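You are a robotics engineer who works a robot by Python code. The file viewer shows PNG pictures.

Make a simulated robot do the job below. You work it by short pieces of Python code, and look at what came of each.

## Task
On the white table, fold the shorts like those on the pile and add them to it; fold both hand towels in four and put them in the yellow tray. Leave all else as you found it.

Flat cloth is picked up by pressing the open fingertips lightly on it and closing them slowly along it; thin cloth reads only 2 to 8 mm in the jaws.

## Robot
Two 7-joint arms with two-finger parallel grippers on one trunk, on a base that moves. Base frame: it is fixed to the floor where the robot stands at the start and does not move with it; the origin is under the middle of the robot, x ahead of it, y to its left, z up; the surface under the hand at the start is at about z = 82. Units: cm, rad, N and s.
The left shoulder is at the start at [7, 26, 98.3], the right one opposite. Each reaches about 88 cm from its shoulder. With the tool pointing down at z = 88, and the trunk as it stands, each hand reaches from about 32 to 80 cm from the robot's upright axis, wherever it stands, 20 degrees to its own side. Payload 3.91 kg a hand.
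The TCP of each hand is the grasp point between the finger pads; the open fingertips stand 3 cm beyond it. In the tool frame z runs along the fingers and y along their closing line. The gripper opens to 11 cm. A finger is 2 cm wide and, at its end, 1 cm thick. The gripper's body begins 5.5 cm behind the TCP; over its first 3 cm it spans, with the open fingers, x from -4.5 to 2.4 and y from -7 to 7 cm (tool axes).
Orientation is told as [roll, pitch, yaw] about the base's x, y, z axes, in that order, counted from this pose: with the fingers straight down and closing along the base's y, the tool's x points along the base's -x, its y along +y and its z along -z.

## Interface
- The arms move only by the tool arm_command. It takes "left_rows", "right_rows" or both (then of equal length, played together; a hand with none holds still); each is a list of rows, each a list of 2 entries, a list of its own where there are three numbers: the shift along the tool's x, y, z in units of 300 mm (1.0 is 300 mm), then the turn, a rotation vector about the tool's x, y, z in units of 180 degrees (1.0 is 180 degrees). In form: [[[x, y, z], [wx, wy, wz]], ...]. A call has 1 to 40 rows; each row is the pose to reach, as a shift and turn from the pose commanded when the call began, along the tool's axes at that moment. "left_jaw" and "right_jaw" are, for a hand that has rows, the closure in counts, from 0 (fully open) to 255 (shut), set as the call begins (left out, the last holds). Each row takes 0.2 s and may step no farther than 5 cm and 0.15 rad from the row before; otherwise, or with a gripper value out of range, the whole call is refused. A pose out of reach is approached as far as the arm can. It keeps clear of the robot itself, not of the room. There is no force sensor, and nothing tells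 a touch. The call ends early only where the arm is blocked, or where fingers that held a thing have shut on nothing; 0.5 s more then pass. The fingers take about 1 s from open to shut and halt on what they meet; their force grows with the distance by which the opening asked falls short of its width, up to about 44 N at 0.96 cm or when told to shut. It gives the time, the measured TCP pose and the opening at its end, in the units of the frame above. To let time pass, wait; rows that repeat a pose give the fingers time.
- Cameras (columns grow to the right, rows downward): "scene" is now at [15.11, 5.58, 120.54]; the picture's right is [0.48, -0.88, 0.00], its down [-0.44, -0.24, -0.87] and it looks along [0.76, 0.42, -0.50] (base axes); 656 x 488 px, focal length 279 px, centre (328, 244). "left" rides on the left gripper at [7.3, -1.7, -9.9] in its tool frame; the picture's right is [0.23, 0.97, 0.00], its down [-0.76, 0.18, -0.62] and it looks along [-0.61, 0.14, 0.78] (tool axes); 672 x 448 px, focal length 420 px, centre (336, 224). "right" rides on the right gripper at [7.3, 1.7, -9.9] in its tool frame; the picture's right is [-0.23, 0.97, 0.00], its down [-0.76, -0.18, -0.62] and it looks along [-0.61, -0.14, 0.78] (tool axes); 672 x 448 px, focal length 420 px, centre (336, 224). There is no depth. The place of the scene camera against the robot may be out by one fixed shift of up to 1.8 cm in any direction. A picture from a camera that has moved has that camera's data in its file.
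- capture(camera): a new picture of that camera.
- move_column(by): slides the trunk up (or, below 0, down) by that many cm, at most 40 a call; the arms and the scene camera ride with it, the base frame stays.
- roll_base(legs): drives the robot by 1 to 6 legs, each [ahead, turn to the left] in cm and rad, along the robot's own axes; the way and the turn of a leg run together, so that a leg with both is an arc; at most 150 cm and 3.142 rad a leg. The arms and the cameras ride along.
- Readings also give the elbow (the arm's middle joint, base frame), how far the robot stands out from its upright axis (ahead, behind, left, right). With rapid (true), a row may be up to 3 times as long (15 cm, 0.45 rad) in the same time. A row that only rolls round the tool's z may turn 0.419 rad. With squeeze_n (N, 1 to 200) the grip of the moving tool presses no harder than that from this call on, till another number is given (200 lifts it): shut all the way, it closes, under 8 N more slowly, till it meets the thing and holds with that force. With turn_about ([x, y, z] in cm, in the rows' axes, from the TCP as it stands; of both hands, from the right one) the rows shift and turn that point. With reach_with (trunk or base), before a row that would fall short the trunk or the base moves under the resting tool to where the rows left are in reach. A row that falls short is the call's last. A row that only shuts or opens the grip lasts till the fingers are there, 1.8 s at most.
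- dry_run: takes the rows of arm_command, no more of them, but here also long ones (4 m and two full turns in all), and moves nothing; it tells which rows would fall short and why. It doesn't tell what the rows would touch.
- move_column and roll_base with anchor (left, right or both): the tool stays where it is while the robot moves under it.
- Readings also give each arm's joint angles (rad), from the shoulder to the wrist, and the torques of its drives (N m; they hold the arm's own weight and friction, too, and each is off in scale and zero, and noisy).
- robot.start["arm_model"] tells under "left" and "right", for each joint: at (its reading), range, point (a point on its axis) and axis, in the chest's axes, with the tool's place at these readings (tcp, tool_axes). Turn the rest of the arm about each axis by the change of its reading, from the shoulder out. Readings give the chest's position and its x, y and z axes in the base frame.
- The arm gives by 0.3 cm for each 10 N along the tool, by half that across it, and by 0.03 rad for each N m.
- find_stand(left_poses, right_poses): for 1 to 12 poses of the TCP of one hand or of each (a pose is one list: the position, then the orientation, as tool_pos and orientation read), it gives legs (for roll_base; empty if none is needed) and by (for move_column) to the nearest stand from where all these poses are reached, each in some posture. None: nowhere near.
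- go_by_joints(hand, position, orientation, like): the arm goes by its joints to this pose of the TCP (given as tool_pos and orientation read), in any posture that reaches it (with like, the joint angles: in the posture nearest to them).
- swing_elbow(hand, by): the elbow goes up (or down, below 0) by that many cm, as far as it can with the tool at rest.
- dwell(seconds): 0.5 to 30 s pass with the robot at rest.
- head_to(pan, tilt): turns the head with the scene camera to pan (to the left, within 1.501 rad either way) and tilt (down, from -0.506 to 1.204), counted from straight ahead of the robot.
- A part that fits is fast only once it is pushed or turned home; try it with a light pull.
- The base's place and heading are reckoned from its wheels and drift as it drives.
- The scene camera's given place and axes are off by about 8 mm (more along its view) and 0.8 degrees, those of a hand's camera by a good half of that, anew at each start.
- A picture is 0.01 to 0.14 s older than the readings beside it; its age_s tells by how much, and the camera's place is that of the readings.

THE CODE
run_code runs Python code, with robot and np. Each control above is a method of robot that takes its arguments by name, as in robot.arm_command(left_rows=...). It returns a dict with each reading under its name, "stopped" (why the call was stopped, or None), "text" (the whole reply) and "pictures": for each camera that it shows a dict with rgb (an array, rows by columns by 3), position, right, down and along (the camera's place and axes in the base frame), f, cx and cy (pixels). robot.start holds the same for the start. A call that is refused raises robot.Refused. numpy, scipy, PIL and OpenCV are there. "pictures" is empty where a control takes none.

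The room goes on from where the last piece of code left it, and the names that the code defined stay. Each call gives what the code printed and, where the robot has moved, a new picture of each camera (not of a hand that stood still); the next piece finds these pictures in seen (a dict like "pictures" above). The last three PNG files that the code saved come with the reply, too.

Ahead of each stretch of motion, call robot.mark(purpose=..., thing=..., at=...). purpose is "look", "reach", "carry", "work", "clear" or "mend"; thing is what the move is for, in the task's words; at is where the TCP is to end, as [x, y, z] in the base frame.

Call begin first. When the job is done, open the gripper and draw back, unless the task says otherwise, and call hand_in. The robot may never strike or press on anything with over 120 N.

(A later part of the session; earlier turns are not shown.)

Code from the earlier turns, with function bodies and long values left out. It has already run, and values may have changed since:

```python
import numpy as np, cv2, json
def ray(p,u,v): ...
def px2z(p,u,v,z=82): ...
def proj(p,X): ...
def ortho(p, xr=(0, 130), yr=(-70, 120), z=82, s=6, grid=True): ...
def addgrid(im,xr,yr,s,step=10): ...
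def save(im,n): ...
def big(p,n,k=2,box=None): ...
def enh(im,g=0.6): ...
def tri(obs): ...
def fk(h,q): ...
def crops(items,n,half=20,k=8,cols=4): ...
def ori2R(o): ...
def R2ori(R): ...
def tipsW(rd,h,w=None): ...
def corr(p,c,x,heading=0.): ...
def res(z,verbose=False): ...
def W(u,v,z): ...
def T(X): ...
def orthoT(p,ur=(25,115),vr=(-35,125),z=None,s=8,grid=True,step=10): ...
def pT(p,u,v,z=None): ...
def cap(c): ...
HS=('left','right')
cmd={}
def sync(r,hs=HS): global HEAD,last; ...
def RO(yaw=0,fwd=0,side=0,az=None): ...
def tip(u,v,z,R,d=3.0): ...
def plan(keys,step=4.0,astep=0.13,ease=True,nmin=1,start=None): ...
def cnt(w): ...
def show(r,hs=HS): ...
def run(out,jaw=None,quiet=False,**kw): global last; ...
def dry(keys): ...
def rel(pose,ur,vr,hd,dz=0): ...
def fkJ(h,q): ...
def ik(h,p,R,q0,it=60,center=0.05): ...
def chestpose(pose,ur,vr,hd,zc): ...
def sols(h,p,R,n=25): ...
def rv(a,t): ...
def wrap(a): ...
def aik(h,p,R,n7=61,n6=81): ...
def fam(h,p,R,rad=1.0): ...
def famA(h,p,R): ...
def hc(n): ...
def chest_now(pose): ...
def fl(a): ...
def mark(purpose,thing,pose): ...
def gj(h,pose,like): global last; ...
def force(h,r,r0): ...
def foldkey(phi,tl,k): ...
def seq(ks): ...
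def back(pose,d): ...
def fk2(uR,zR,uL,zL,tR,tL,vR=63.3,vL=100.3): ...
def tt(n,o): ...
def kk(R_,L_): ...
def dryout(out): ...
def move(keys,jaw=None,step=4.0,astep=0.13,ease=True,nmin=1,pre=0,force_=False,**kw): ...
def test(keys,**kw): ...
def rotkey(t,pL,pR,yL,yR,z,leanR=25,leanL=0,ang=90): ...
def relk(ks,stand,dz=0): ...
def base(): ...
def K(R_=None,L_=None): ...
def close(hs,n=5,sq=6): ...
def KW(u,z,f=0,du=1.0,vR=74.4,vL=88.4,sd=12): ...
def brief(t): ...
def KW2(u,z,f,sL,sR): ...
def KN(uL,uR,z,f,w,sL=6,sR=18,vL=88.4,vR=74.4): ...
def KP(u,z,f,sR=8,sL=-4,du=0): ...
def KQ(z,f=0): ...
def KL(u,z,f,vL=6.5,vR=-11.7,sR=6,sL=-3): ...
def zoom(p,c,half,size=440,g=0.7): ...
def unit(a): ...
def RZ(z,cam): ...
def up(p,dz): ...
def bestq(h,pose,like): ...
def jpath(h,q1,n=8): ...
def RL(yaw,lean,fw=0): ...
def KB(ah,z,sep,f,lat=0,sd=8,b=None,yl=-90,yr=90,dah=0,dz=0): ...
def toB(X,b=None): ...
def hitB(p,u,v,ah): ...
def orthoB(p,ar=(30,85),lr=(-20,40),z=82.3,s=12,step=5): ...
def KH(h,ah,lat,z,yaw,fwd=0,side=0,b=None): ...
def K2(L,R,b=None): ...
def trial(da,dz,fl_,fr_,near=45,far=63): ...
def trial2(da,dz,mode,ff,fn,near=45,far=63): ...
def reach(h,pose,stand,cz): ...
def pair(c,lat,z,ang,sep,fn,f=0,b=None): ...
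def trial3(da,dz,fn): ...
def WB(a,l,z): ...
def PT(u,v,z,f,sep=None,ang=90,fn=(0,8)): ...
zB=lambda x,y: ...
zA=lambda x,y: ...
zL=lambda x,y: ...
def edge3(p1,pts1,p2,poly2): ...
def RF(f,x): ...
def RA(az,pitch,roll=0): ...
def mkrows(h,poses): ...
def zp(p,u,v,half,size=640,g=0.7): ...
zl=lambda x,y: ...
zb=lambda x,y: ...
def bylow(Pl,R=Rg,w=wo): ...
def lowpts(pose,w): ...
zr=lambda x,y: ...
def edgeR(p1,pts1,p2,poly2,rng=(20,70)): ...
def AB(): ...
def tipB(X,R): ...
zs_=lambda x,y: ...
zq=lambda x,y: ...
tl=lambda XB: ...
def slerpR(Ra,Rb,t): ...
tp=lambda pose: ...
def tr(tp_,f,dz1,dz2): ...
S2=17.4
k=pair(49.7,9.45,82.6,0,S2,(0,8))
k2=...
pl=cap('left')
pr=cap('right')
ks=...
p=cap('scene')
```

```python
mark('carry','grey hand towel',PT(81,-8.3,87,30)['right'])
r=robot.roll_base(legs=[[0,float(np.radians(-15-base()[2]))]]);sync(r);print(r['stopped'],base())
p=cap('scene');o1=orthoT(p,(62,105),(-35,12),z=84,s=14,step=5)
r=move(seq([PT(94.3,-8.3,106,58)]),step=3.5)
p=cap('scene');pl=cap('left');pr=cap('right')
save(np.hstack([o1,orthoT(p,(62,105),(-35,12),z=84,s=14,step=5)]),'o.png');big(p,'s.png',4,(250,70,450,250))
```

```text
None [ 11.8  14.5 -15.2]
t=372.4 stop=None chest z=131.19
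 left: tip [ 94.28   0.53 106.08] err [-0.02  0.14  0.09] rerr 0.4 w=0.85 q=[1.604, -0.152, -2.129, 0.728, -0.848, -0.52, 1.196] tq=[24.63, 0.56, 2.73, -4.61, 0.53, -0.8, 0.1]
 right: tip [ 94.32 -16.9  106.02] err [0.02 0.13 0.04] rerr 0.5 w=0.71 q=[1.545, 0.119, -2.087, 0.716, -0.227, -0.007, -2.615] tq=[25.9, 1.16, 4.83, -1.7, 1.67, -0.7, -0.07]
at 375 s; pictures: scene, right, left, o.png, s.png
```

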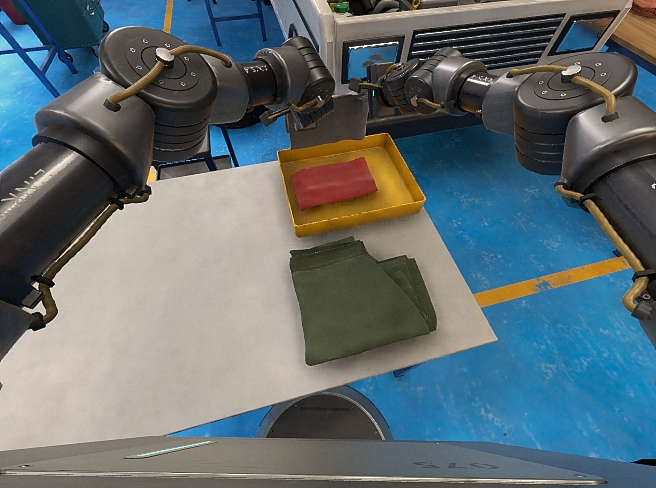

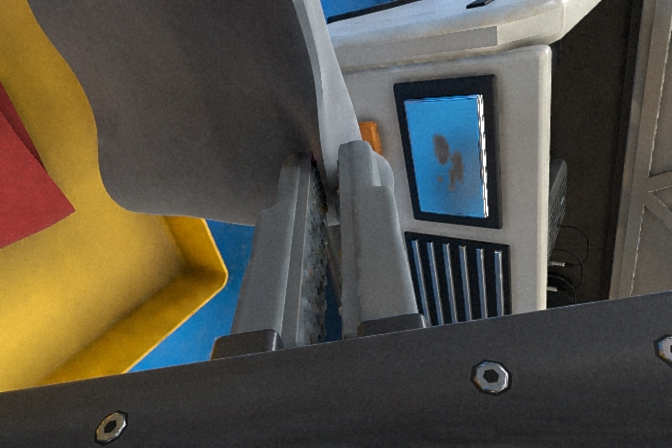

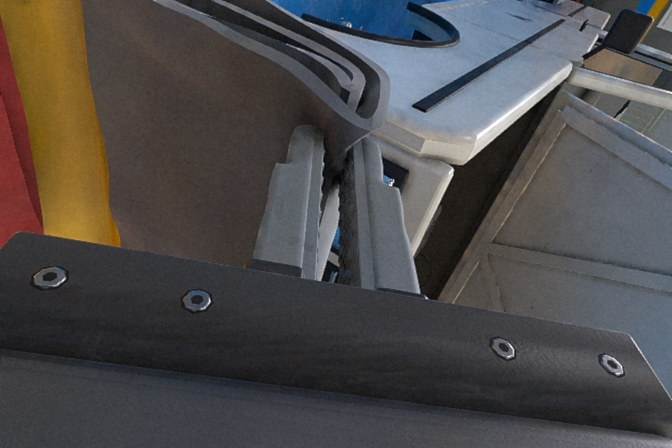

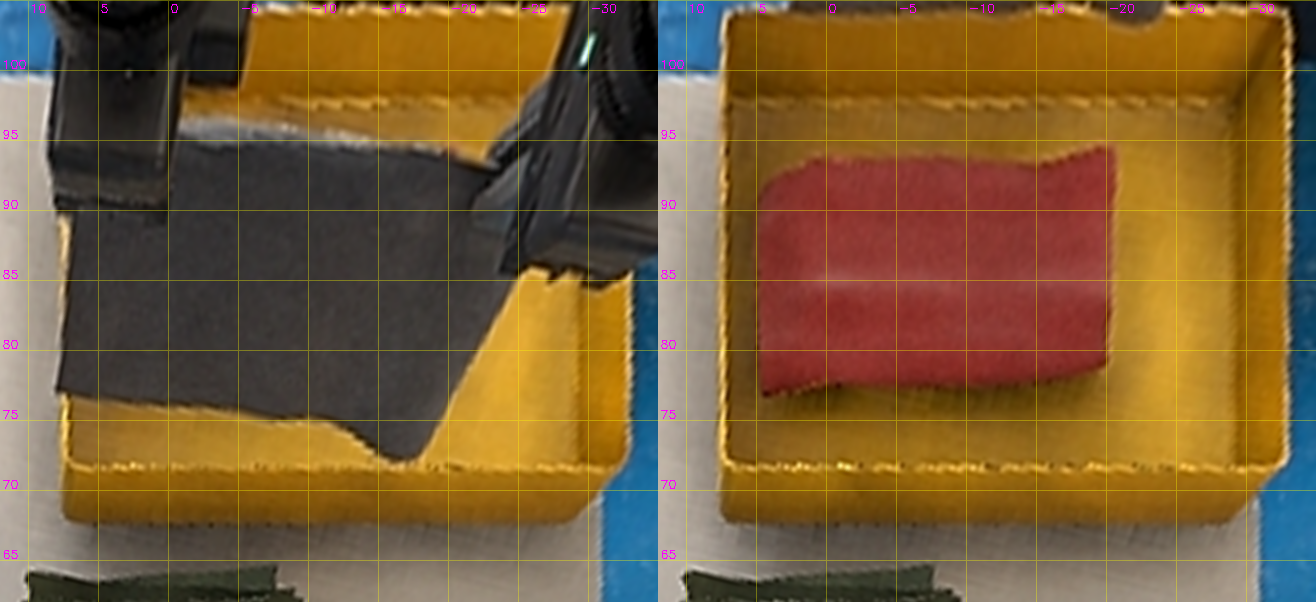

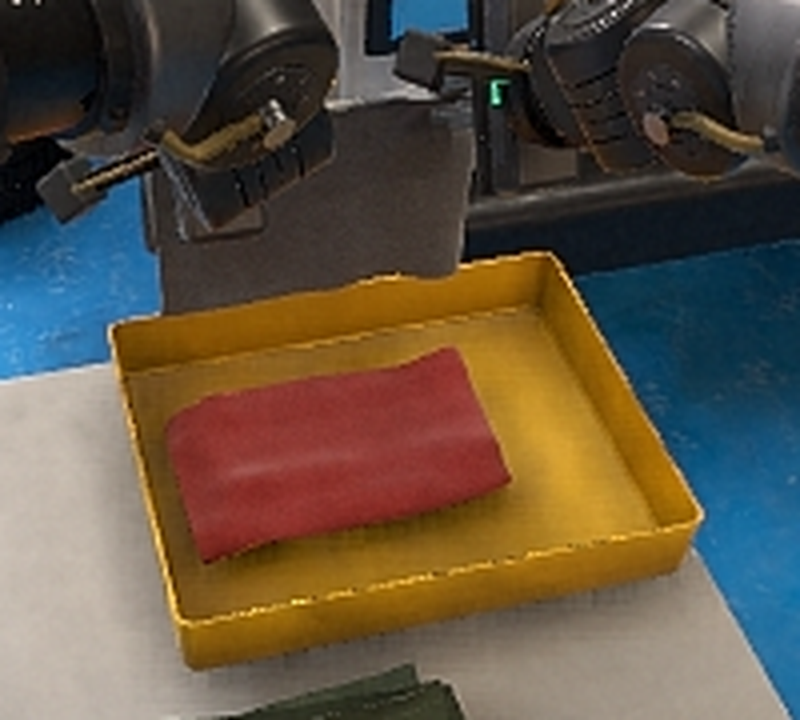

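```python
tt('near half right corner',[(p,361.3,138.8),(pr,108,195)])
edge3(pl,[(85,20),(97,110),(112,200)],p,[(291,148.5),(310,145.5),(330,142.5),(345,138.5),(361,139)])
r=robot.move_column(by=-6.5);sync(r);show(r)
p=cap('scene');pl=cap('left');pr=cap('right');big(p,'s.png',4,(250,70,450,250))
```

```text
near half right corner [ 92.95 -18.21  92.64] [[-0.1, 0.0], [0.2, 0.4]]
   [94.7  0.5 91.8] 0.09
   [94.9 -4.2 91.6] 0.08
   [ 95.2 -10.5  91.5] 0.07
t=376.9 stop=None chest z=125.0
 left: tip [94.33  0.47 99.61] err [0. 0. 0.] rerr 0.0 w=0.85 q=[1.588, -0.155, -2.112, 0.707, -0.845, -0.536, 1.178] tq=[24.76, 0.6, 2.77, -4.88, 0.6, -0.94, 0.15]
 right: tip [ 94.29 -16.92  99.58] err [0. 0. 0.] rerr 0.0 w=0.71 q=[1.543, 0.119, -2.114, 0.716, -0.202, -0.002, -2.602] tq=[25.88, 0.3, 4.79, -2.11, 1.61, -0.6, -0.14]
at 379 s; pictures: scene, right, left, s.png
```

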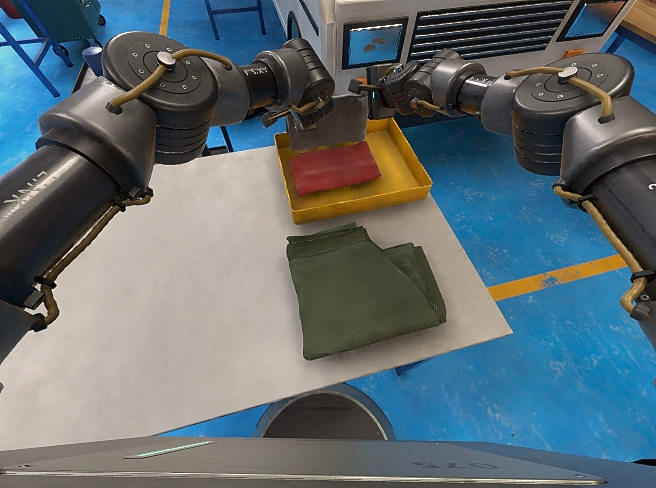

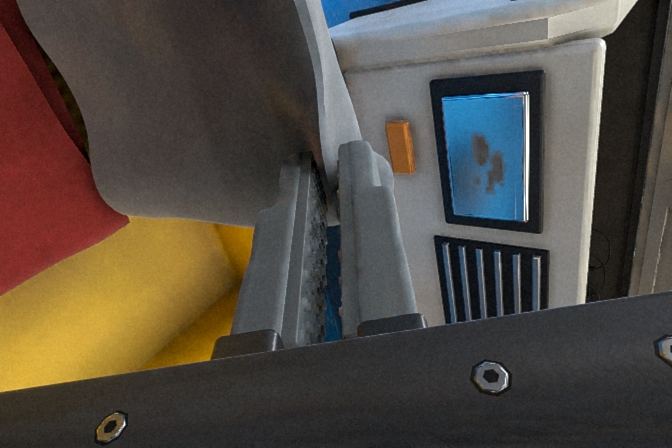

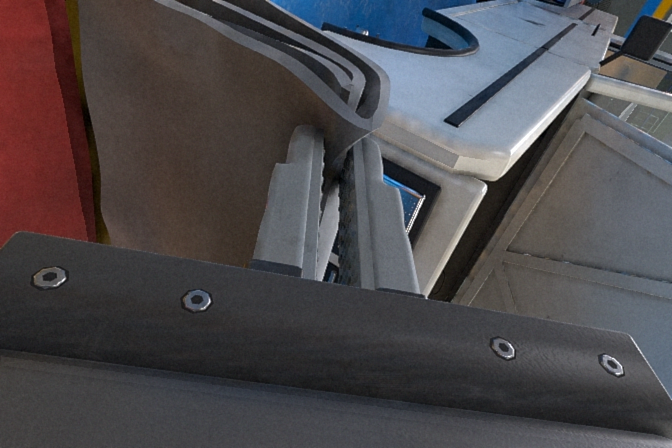

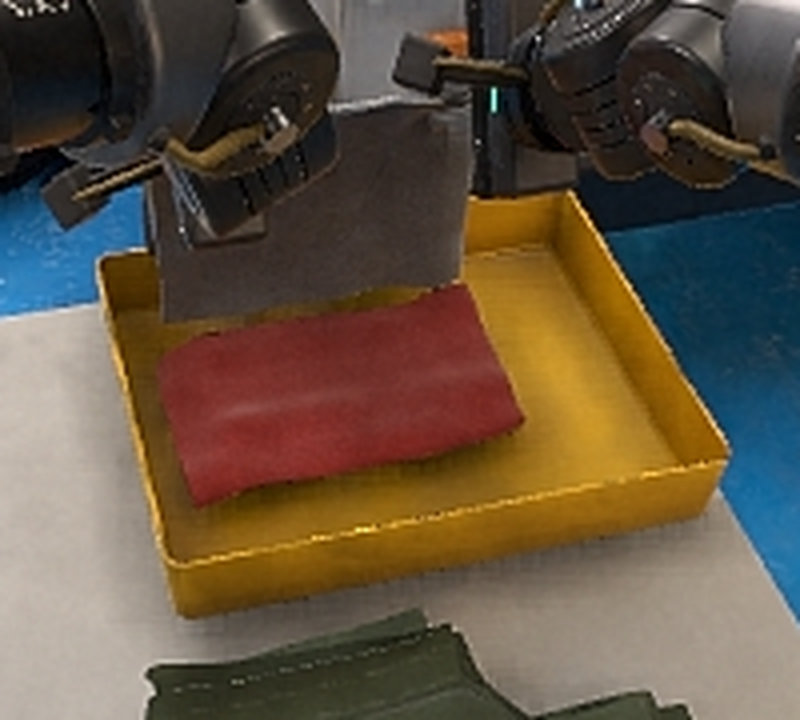

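```python
ks=[PT(93.2,-8.2,98.1,58),PT(89.5,-8.2,97.2,55),PT(86.2,-8.2,95.2,49),PT(82.8,-8.2,91.3,40),PT(80.5,-8.2,86.9,30)]
mark('carry','grey hand towel',ks[-1]['right'])
r=move(seq(ks),step=[1.5,2.5,2.5,2.5,2.5])
p=cap('scene');big(p,'s.png',4,(250,90,450,250))
pl=cap('left');pr=cap('right')
save(np.hstack([orthoT(pl,(66,102),(-32,10),z=85.3,s=15,step=5),orthoT(pr,(66,102),(-32,10),z=85.3,s=15,step=5)]),'h.png')
```

```text
t=381.4 stop=None chest z=125.01
 left: tip [80.47  0.55 86.89] err [-0.02  0.06 -0.01] rerr 0.3 w=0.82 q=[1.484, -0.101, -1.927, 0.918, -1.105, -0.367, 1.307] tq=[23.27, -0.7, 4.22, -2.04, -0.11, -0.27, 0.08]
 right: tip [ 80.49 -16.86  86.83] err [-0.02  0.04 -0.07] rerr 0.1 w=0.68 q=[1.555, 0.223, -2.15, 1.051, -0.543, 0.045, -2.459] tq=[24.03, 0.37, 5.33, -0.68, 0.61, -0.33, -0.07]
at 381 s; pictures: scene, right, left, s.png, h.png
```

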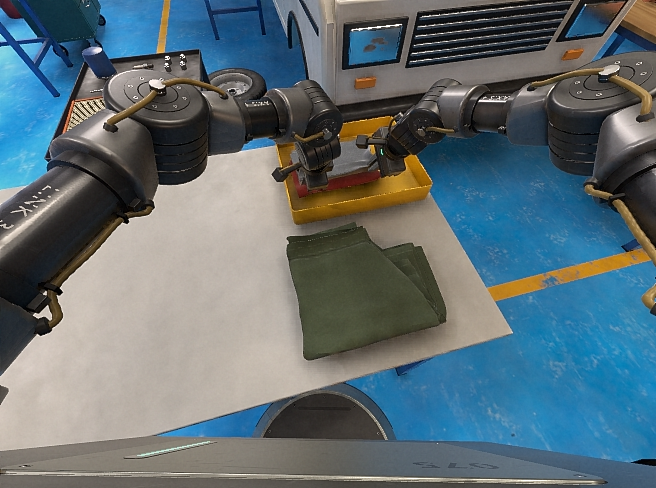

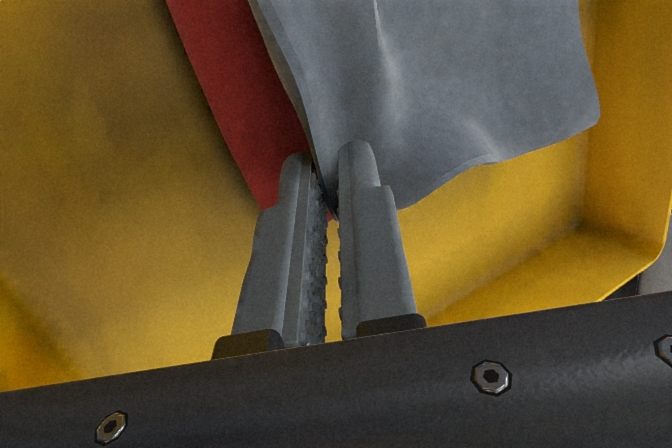

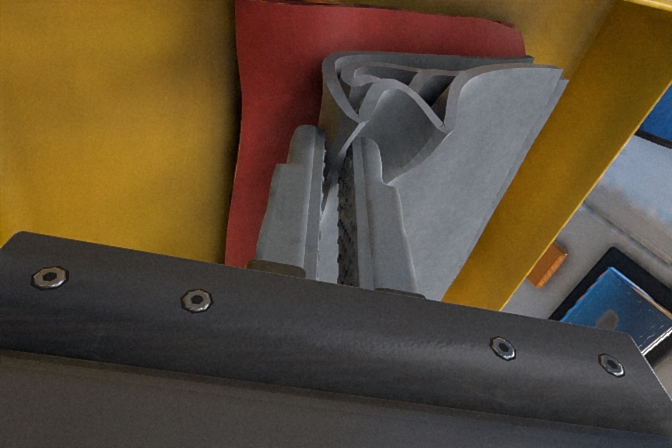

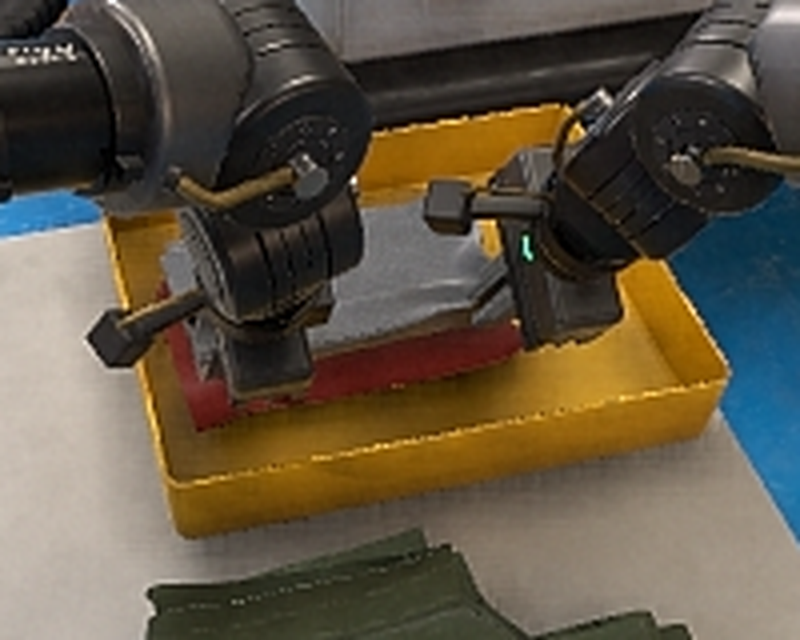

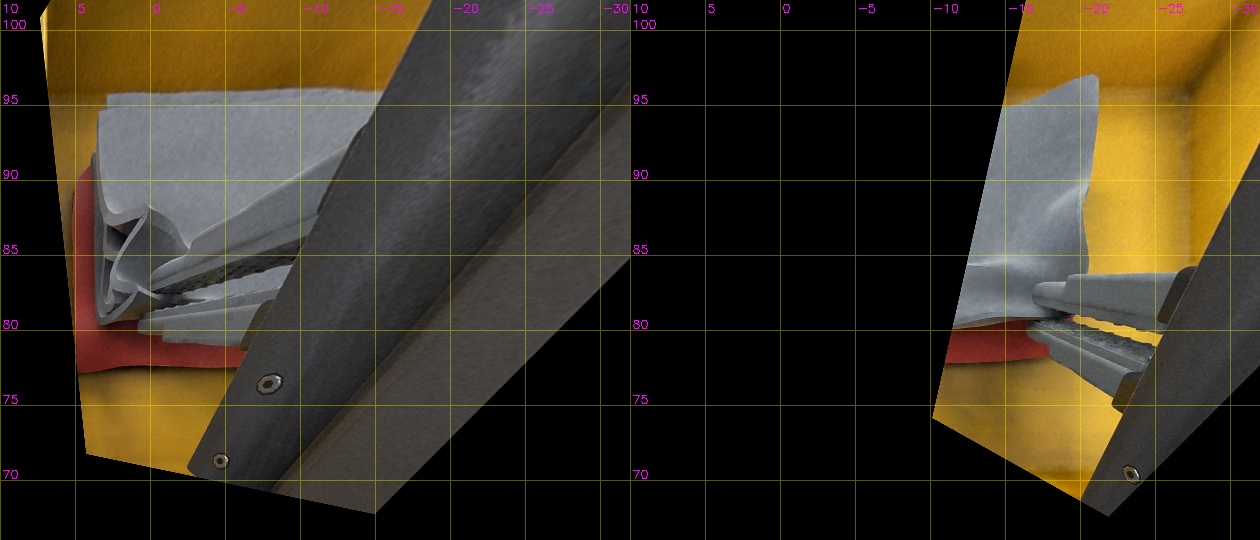

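```python
ks=[PT(78.4,-8.1,86.4,31)]
mark('carry','grey hand towel',ks[-1]['right'])
r=move(seq(ks),step=1.0)
pl=cap('left');pr=cap('right')
save(np.hstack([orthoT(pl,(66,102),(-32,10),z=85.3,s=15,step=5),orthoT(pr,(66,102),(-32,10),z=85.3,s=15,step=5)]),'h.png')
```

```text
t=382.6 stop=None chest z=125.01
 left: tip [78.35  0.66 86.39] err [-0.05  0.06 -0.01] rerr 0.2 w=0.82 q=[1.475, -0.084, -1.916, 1.035, -1.141, -0.447, 1.396] tq=[22.03, 0.51, 4.57, -0.98, -0.19, -0.21, 0.12]
 right: tip [ 78.46 -16.78  86.39] err [ 0.06  0.03 -0.01] rerr 0.2 w=0.68 q=[1.562, 0.279, -2.147, 1.185, -0.525, -0.049, -2.442] tq=[22.48, 1.23, 5.49, -0.19, 0.61, -0.16, -0.12]
at 383 s; pictures: scene, right, left, h.png
```

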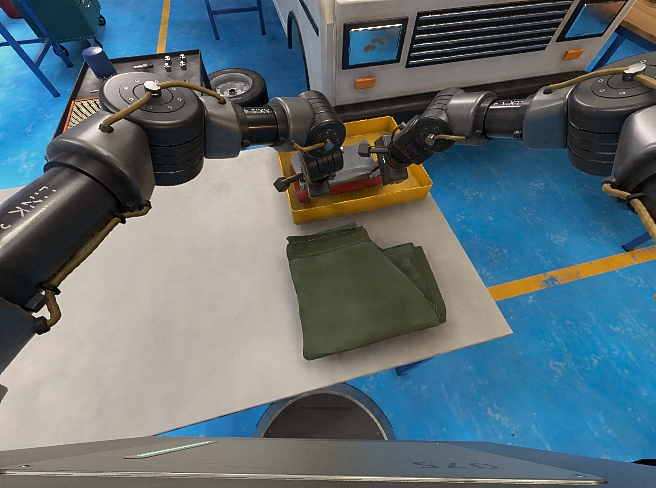

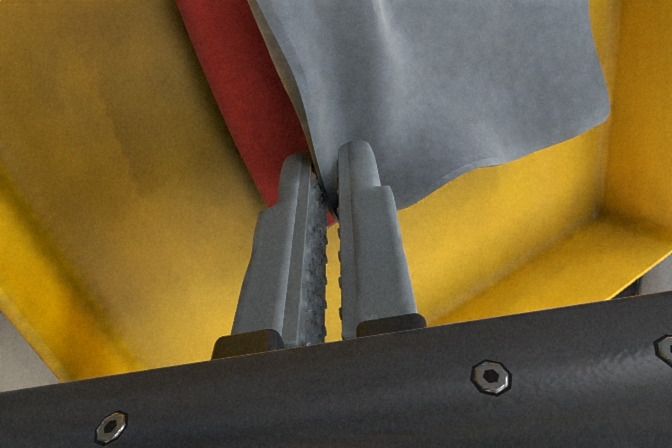

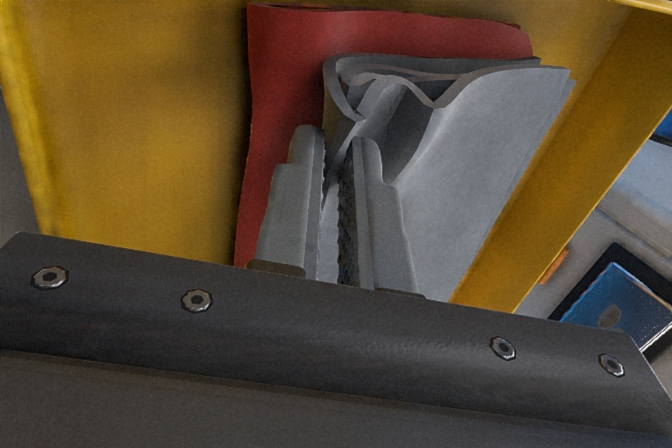

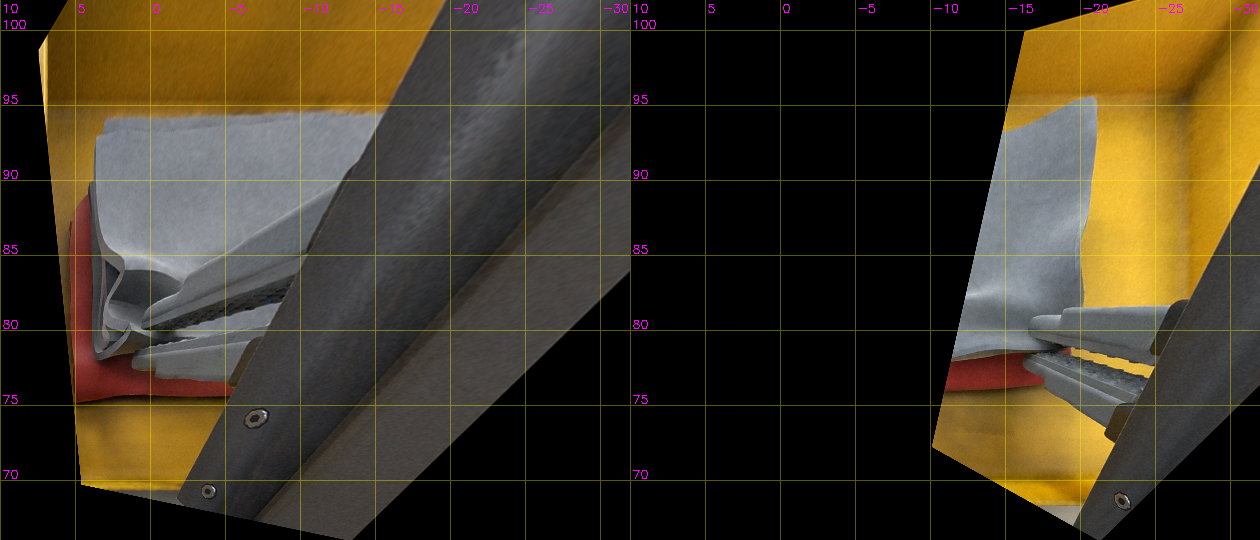

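```python
ks=[PT(76.9,-8.1,86.3,22),PT(74.7,-8.1,86.4,15),PT(73.6,-7.6,90.5,14,sep=18.5),PT(73,-5,100,22,sep=24)]
mark('clear','grey hand towel',ks[-1]['right'])
r=move(seq(ks),jaw={'left':2.6,'right':2.6},step=[1.0,1.5,3,4],squeeze_n=200)
p=cap('scene');big(p,'s.png',4,(250,90,470,370))
pl=cap('left');pr=cap('right')
save(np.hstack([orthoT(pl,(66,102),(-32,10),z=85.3,s=15,step=5),orthoT(pr,(66,102),(-32,10),z=85.3,s=15,step=5)]),'h.png')
```

```text
t=384.9 stop=None chest z=124.92
 left: tip [ 73.01   7.04 100.03] err [0.02 0.07 0.03] rerr 0.5 w=2.62 q=[1.864, 0.11, -1.962, 1.571, -1.262, -0.087, 1.712] tq=[21.14, 1.71, 5.64, -3.2, -0.16, -0.24, 0.04]
 right: tip [ 73.08 -17.02  99.94] err [ 0.1  -0.03 -0.05] rerr 0.5 w=2.58 q=[1.859, 0.365, -2.068, 1.438, -0.848, 0.131, -2.286] tq=[22.66, -0.91, 6.66, -1.17, 0.8, -0.17, -0.14]
at 385 s; pictures: scene, right, left, s.png, h.png
```

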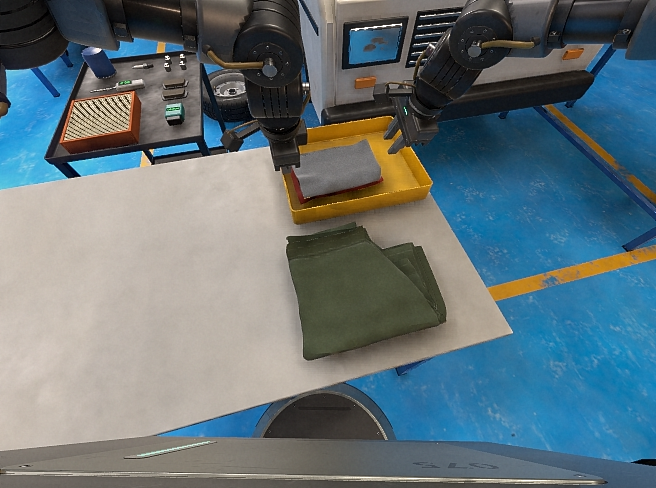

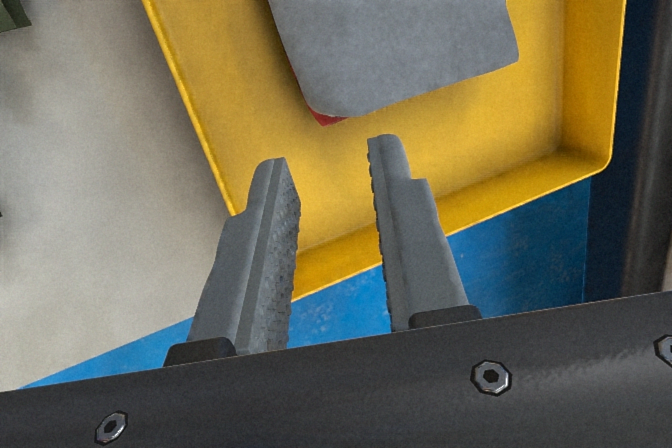

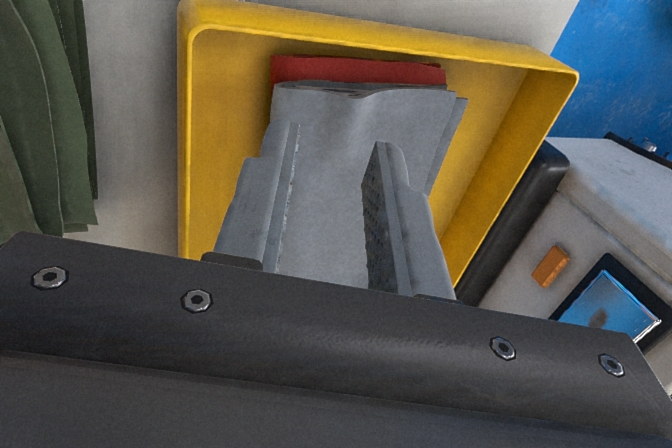

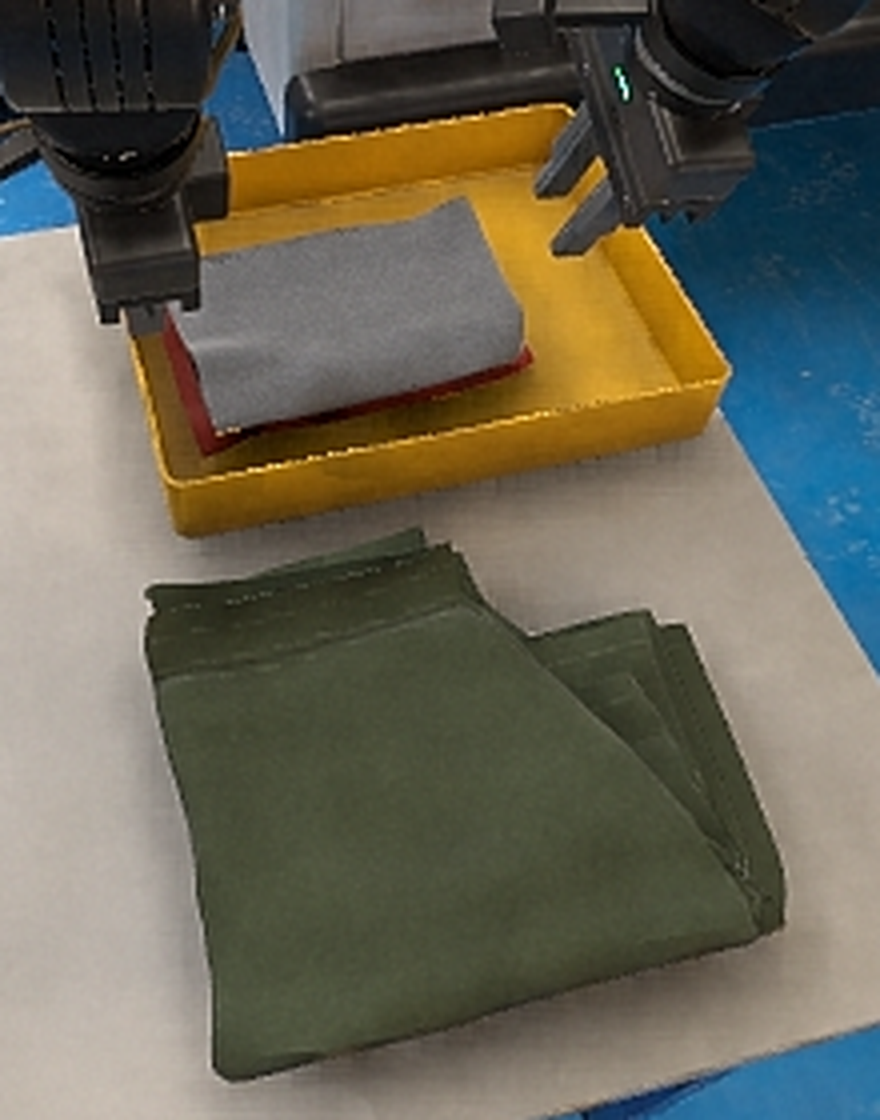

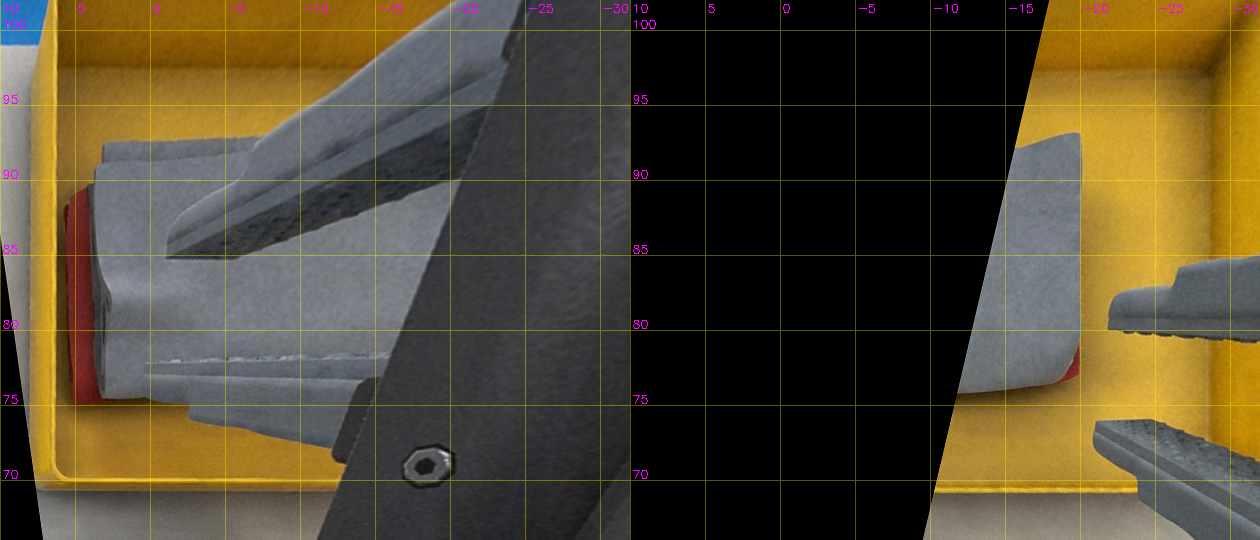

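```python
kf={'left':tip(57,24,104,RO(-98,22,-8)),'right':tip(54,-27,105,RO(-98,22,8))}
mark('clear','grey hand towel',kf['right'])
r=move(seq([kf]),jaw={'left':11,'right':11},step=4,squeeze_n=200)
p=cap('scene');pl=cap('left');pr=cap('right')
big(p,'s.png',4,(250,90,470,380));save(cv2.resize(enh(pl['rgb'],0.6),None,fx=2,fy=2,interpolation=cv2.INTER_CUBIC),'l.png')
save(np.hstack([orthoT(p,(25,105),(-35,20),z=86,s=10,step=5)]),'o.png')
```

```text
Traceback (most recent call last):
  File "code157", line 3, in <module>
    r=move(seq([kf]),jaw={'left':11,'right':11},step=4,squeeze_n=200)
  File "code38", line 11, in move
    if 'every row' not in t and not force_: raise RuntimeError('NOT MOVED: '+t)
                                            ^^^^^^^^^^^^^^^^^^^^^^^^^^^^^^^^^^^
RuntimeError: NOT MOVED: left hand would fall short: row 7 (row 7: joint 3, 4 at its end (1 is at the shoulder); short by 2.0 cm and 0.017 rad; the last pose is in reach with the trunk moved by 10.0 cm; with reach_with the robot looks for a place from which the rows are in reach)
at 385 s; pictures: scene
```

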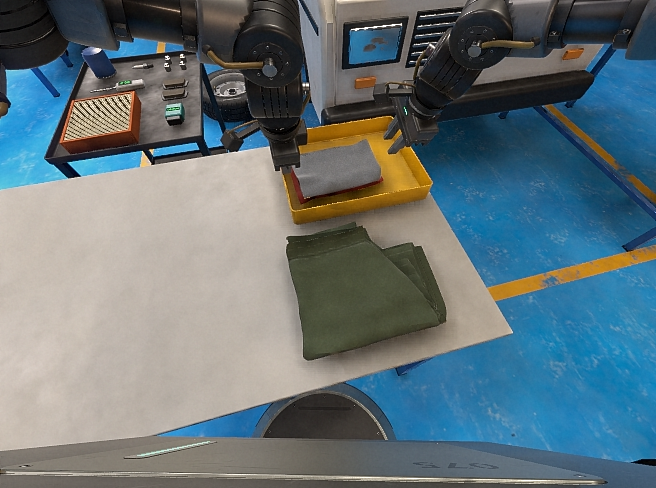

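```python
kf={'left':tip(59,22,103,RO(-98,12,-10)),'right':tip(55,-27,105,RO(-98,18,8))}
mark('clear','grey hand towel',kf['right'])
r=move(seq([kf]),jaw={'left':11,'right':11},step=4,squeeze_n=200)
p=cap('scene');pl=cap('left');pr=cap('right')
big(p,'s.png',4,(250,90,470,380));save(cv2.resize(enh(pl['rgb'],0.6),None,fx=2,fy=2,interpolation=cv2.INTER_CUBIC),'l.png')
save(np.hstack([orthoT(p,(25,105),(-35,20),z=86,s=10,step=5)]),'o.png')
```

```text
t=386.8 stop=None chest z=125.02
 left: tip [ 59.13  22.12 103.03] err [0.14 0.14 0.03] rerr 0.4 w=11.02 q=[2.032, 0.62, -1.929, 2.391, -1.169, -0.068, 1.864] tq=[15.81, -2.52, 5.07, -2.4, 0.09, -0.14, 0.07]
 right: tip [ 55.01 -26.99 104.9 ] err [ 0.02  0.02 -0.09] rerr 0.3 w=10.98 q=[2.094, 0.864, -2.068, 2.035, -1.033, 0.105, -2.091] tq=[16.5, -4.83, 7.21, -0.38, 0.55, -0.17, -0.15]
at 387 s; pictures: scene, right, left, s.png, l.png, o.png
```

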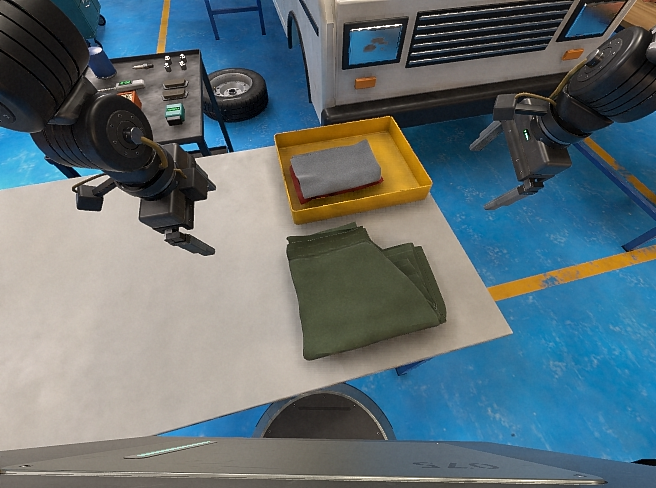

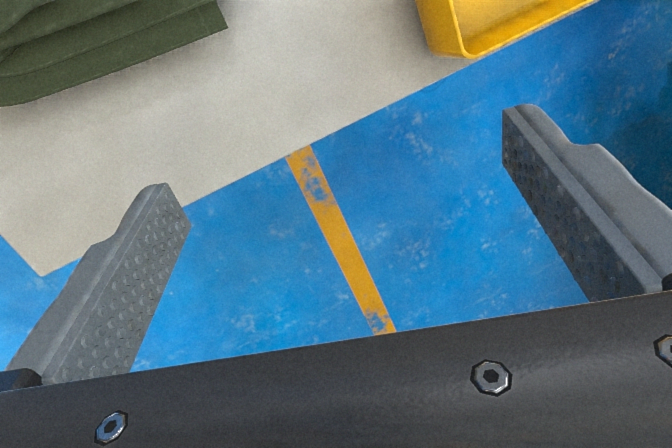

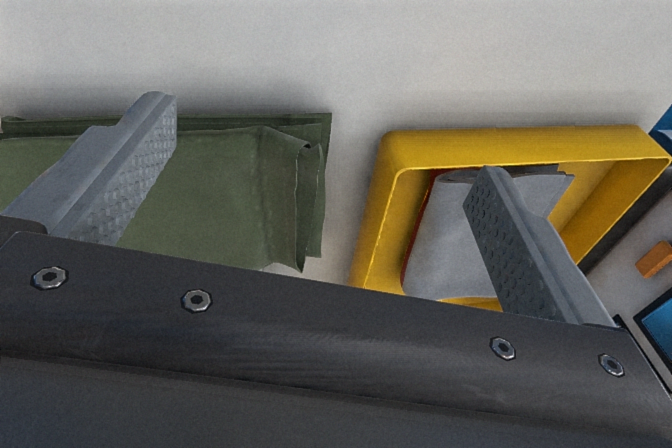

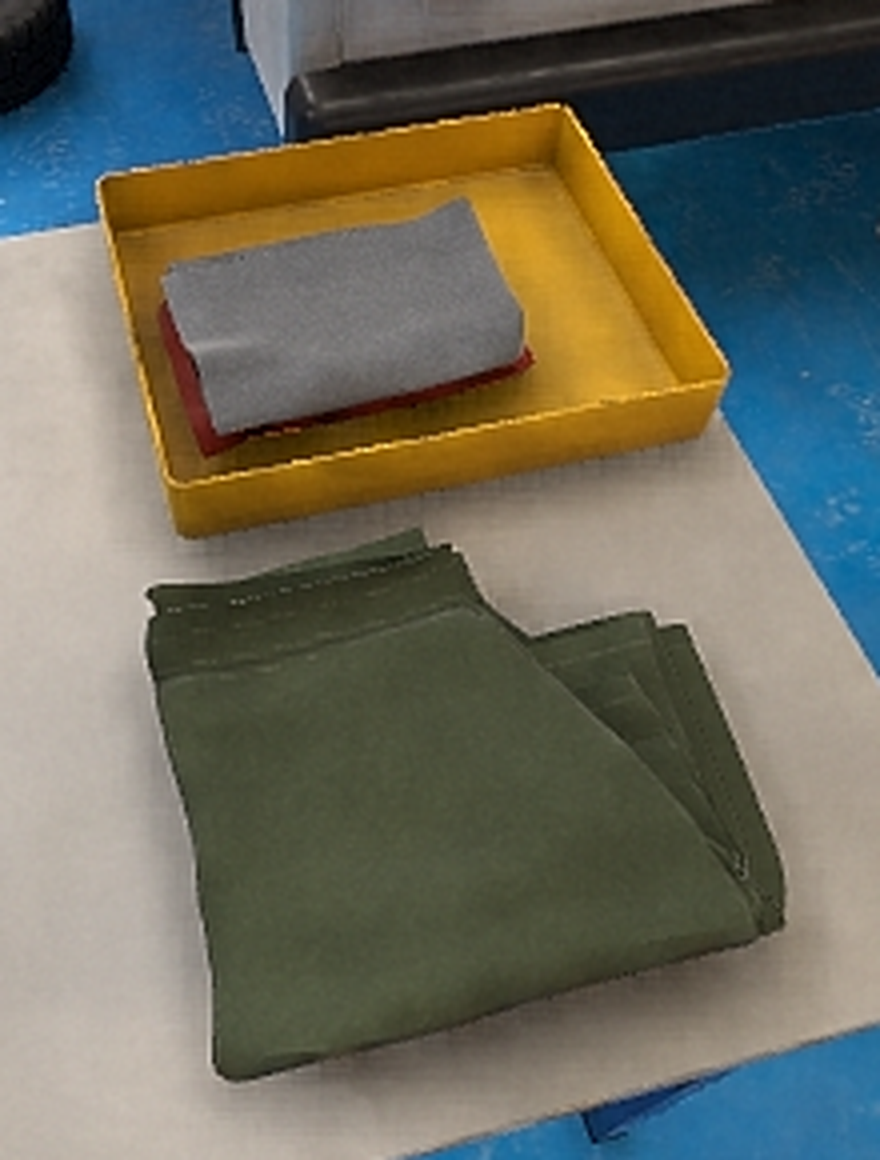

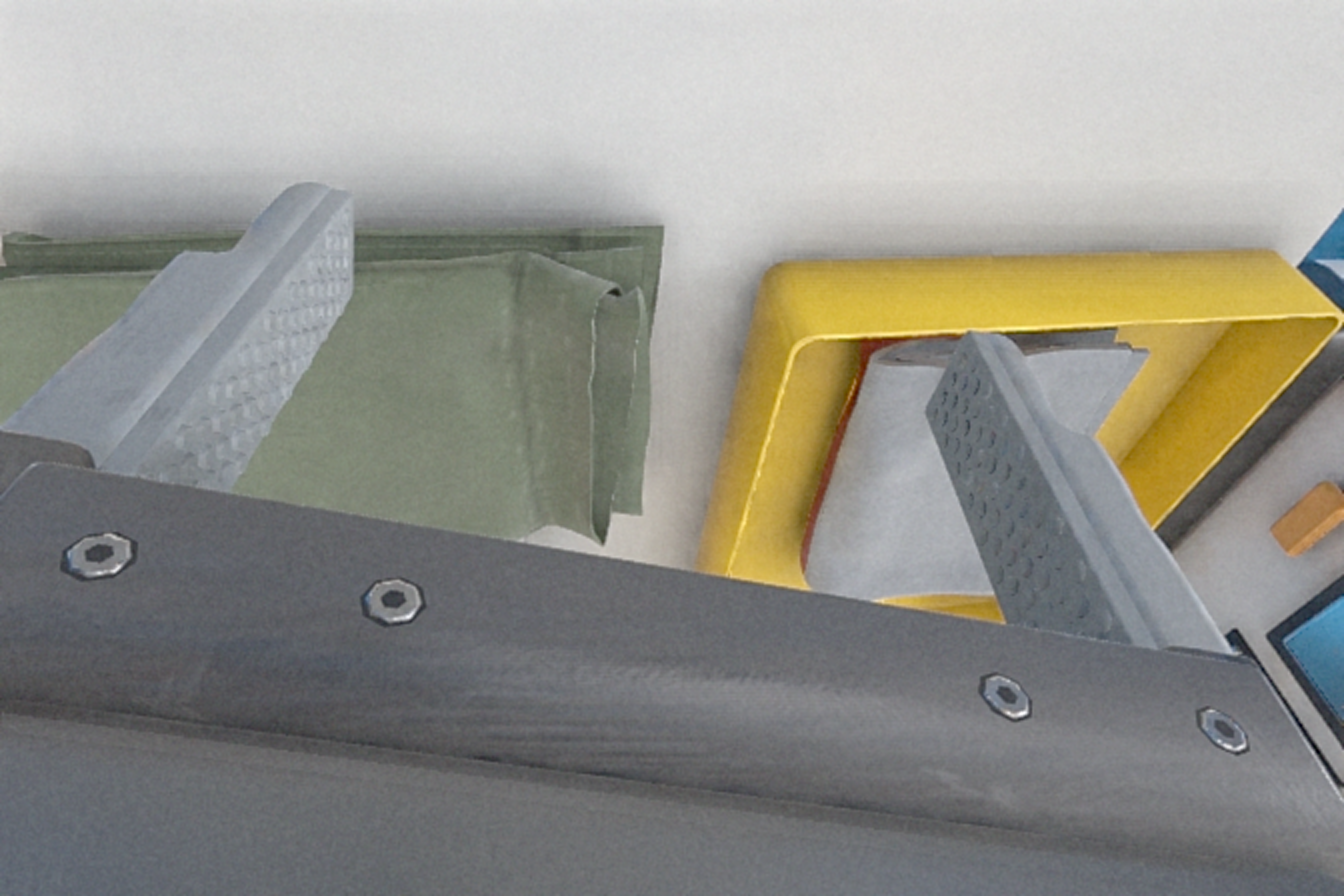

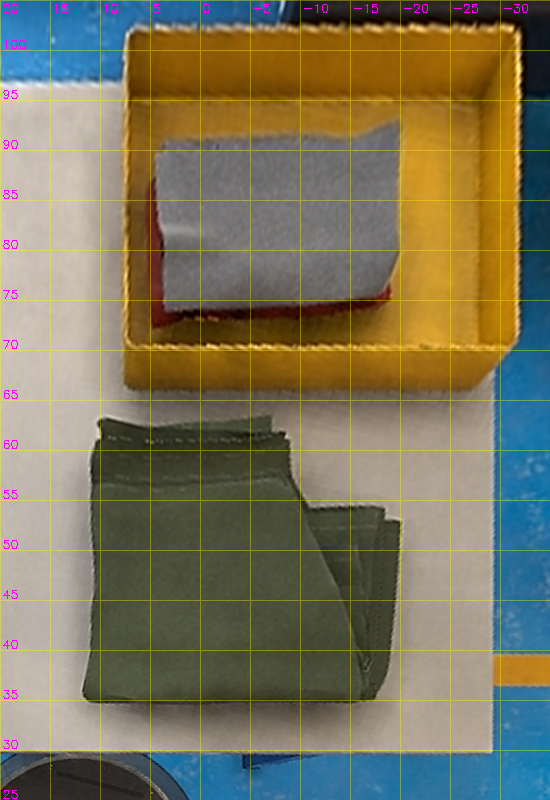

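Request:
hand_in()

```text
Handed in.
```

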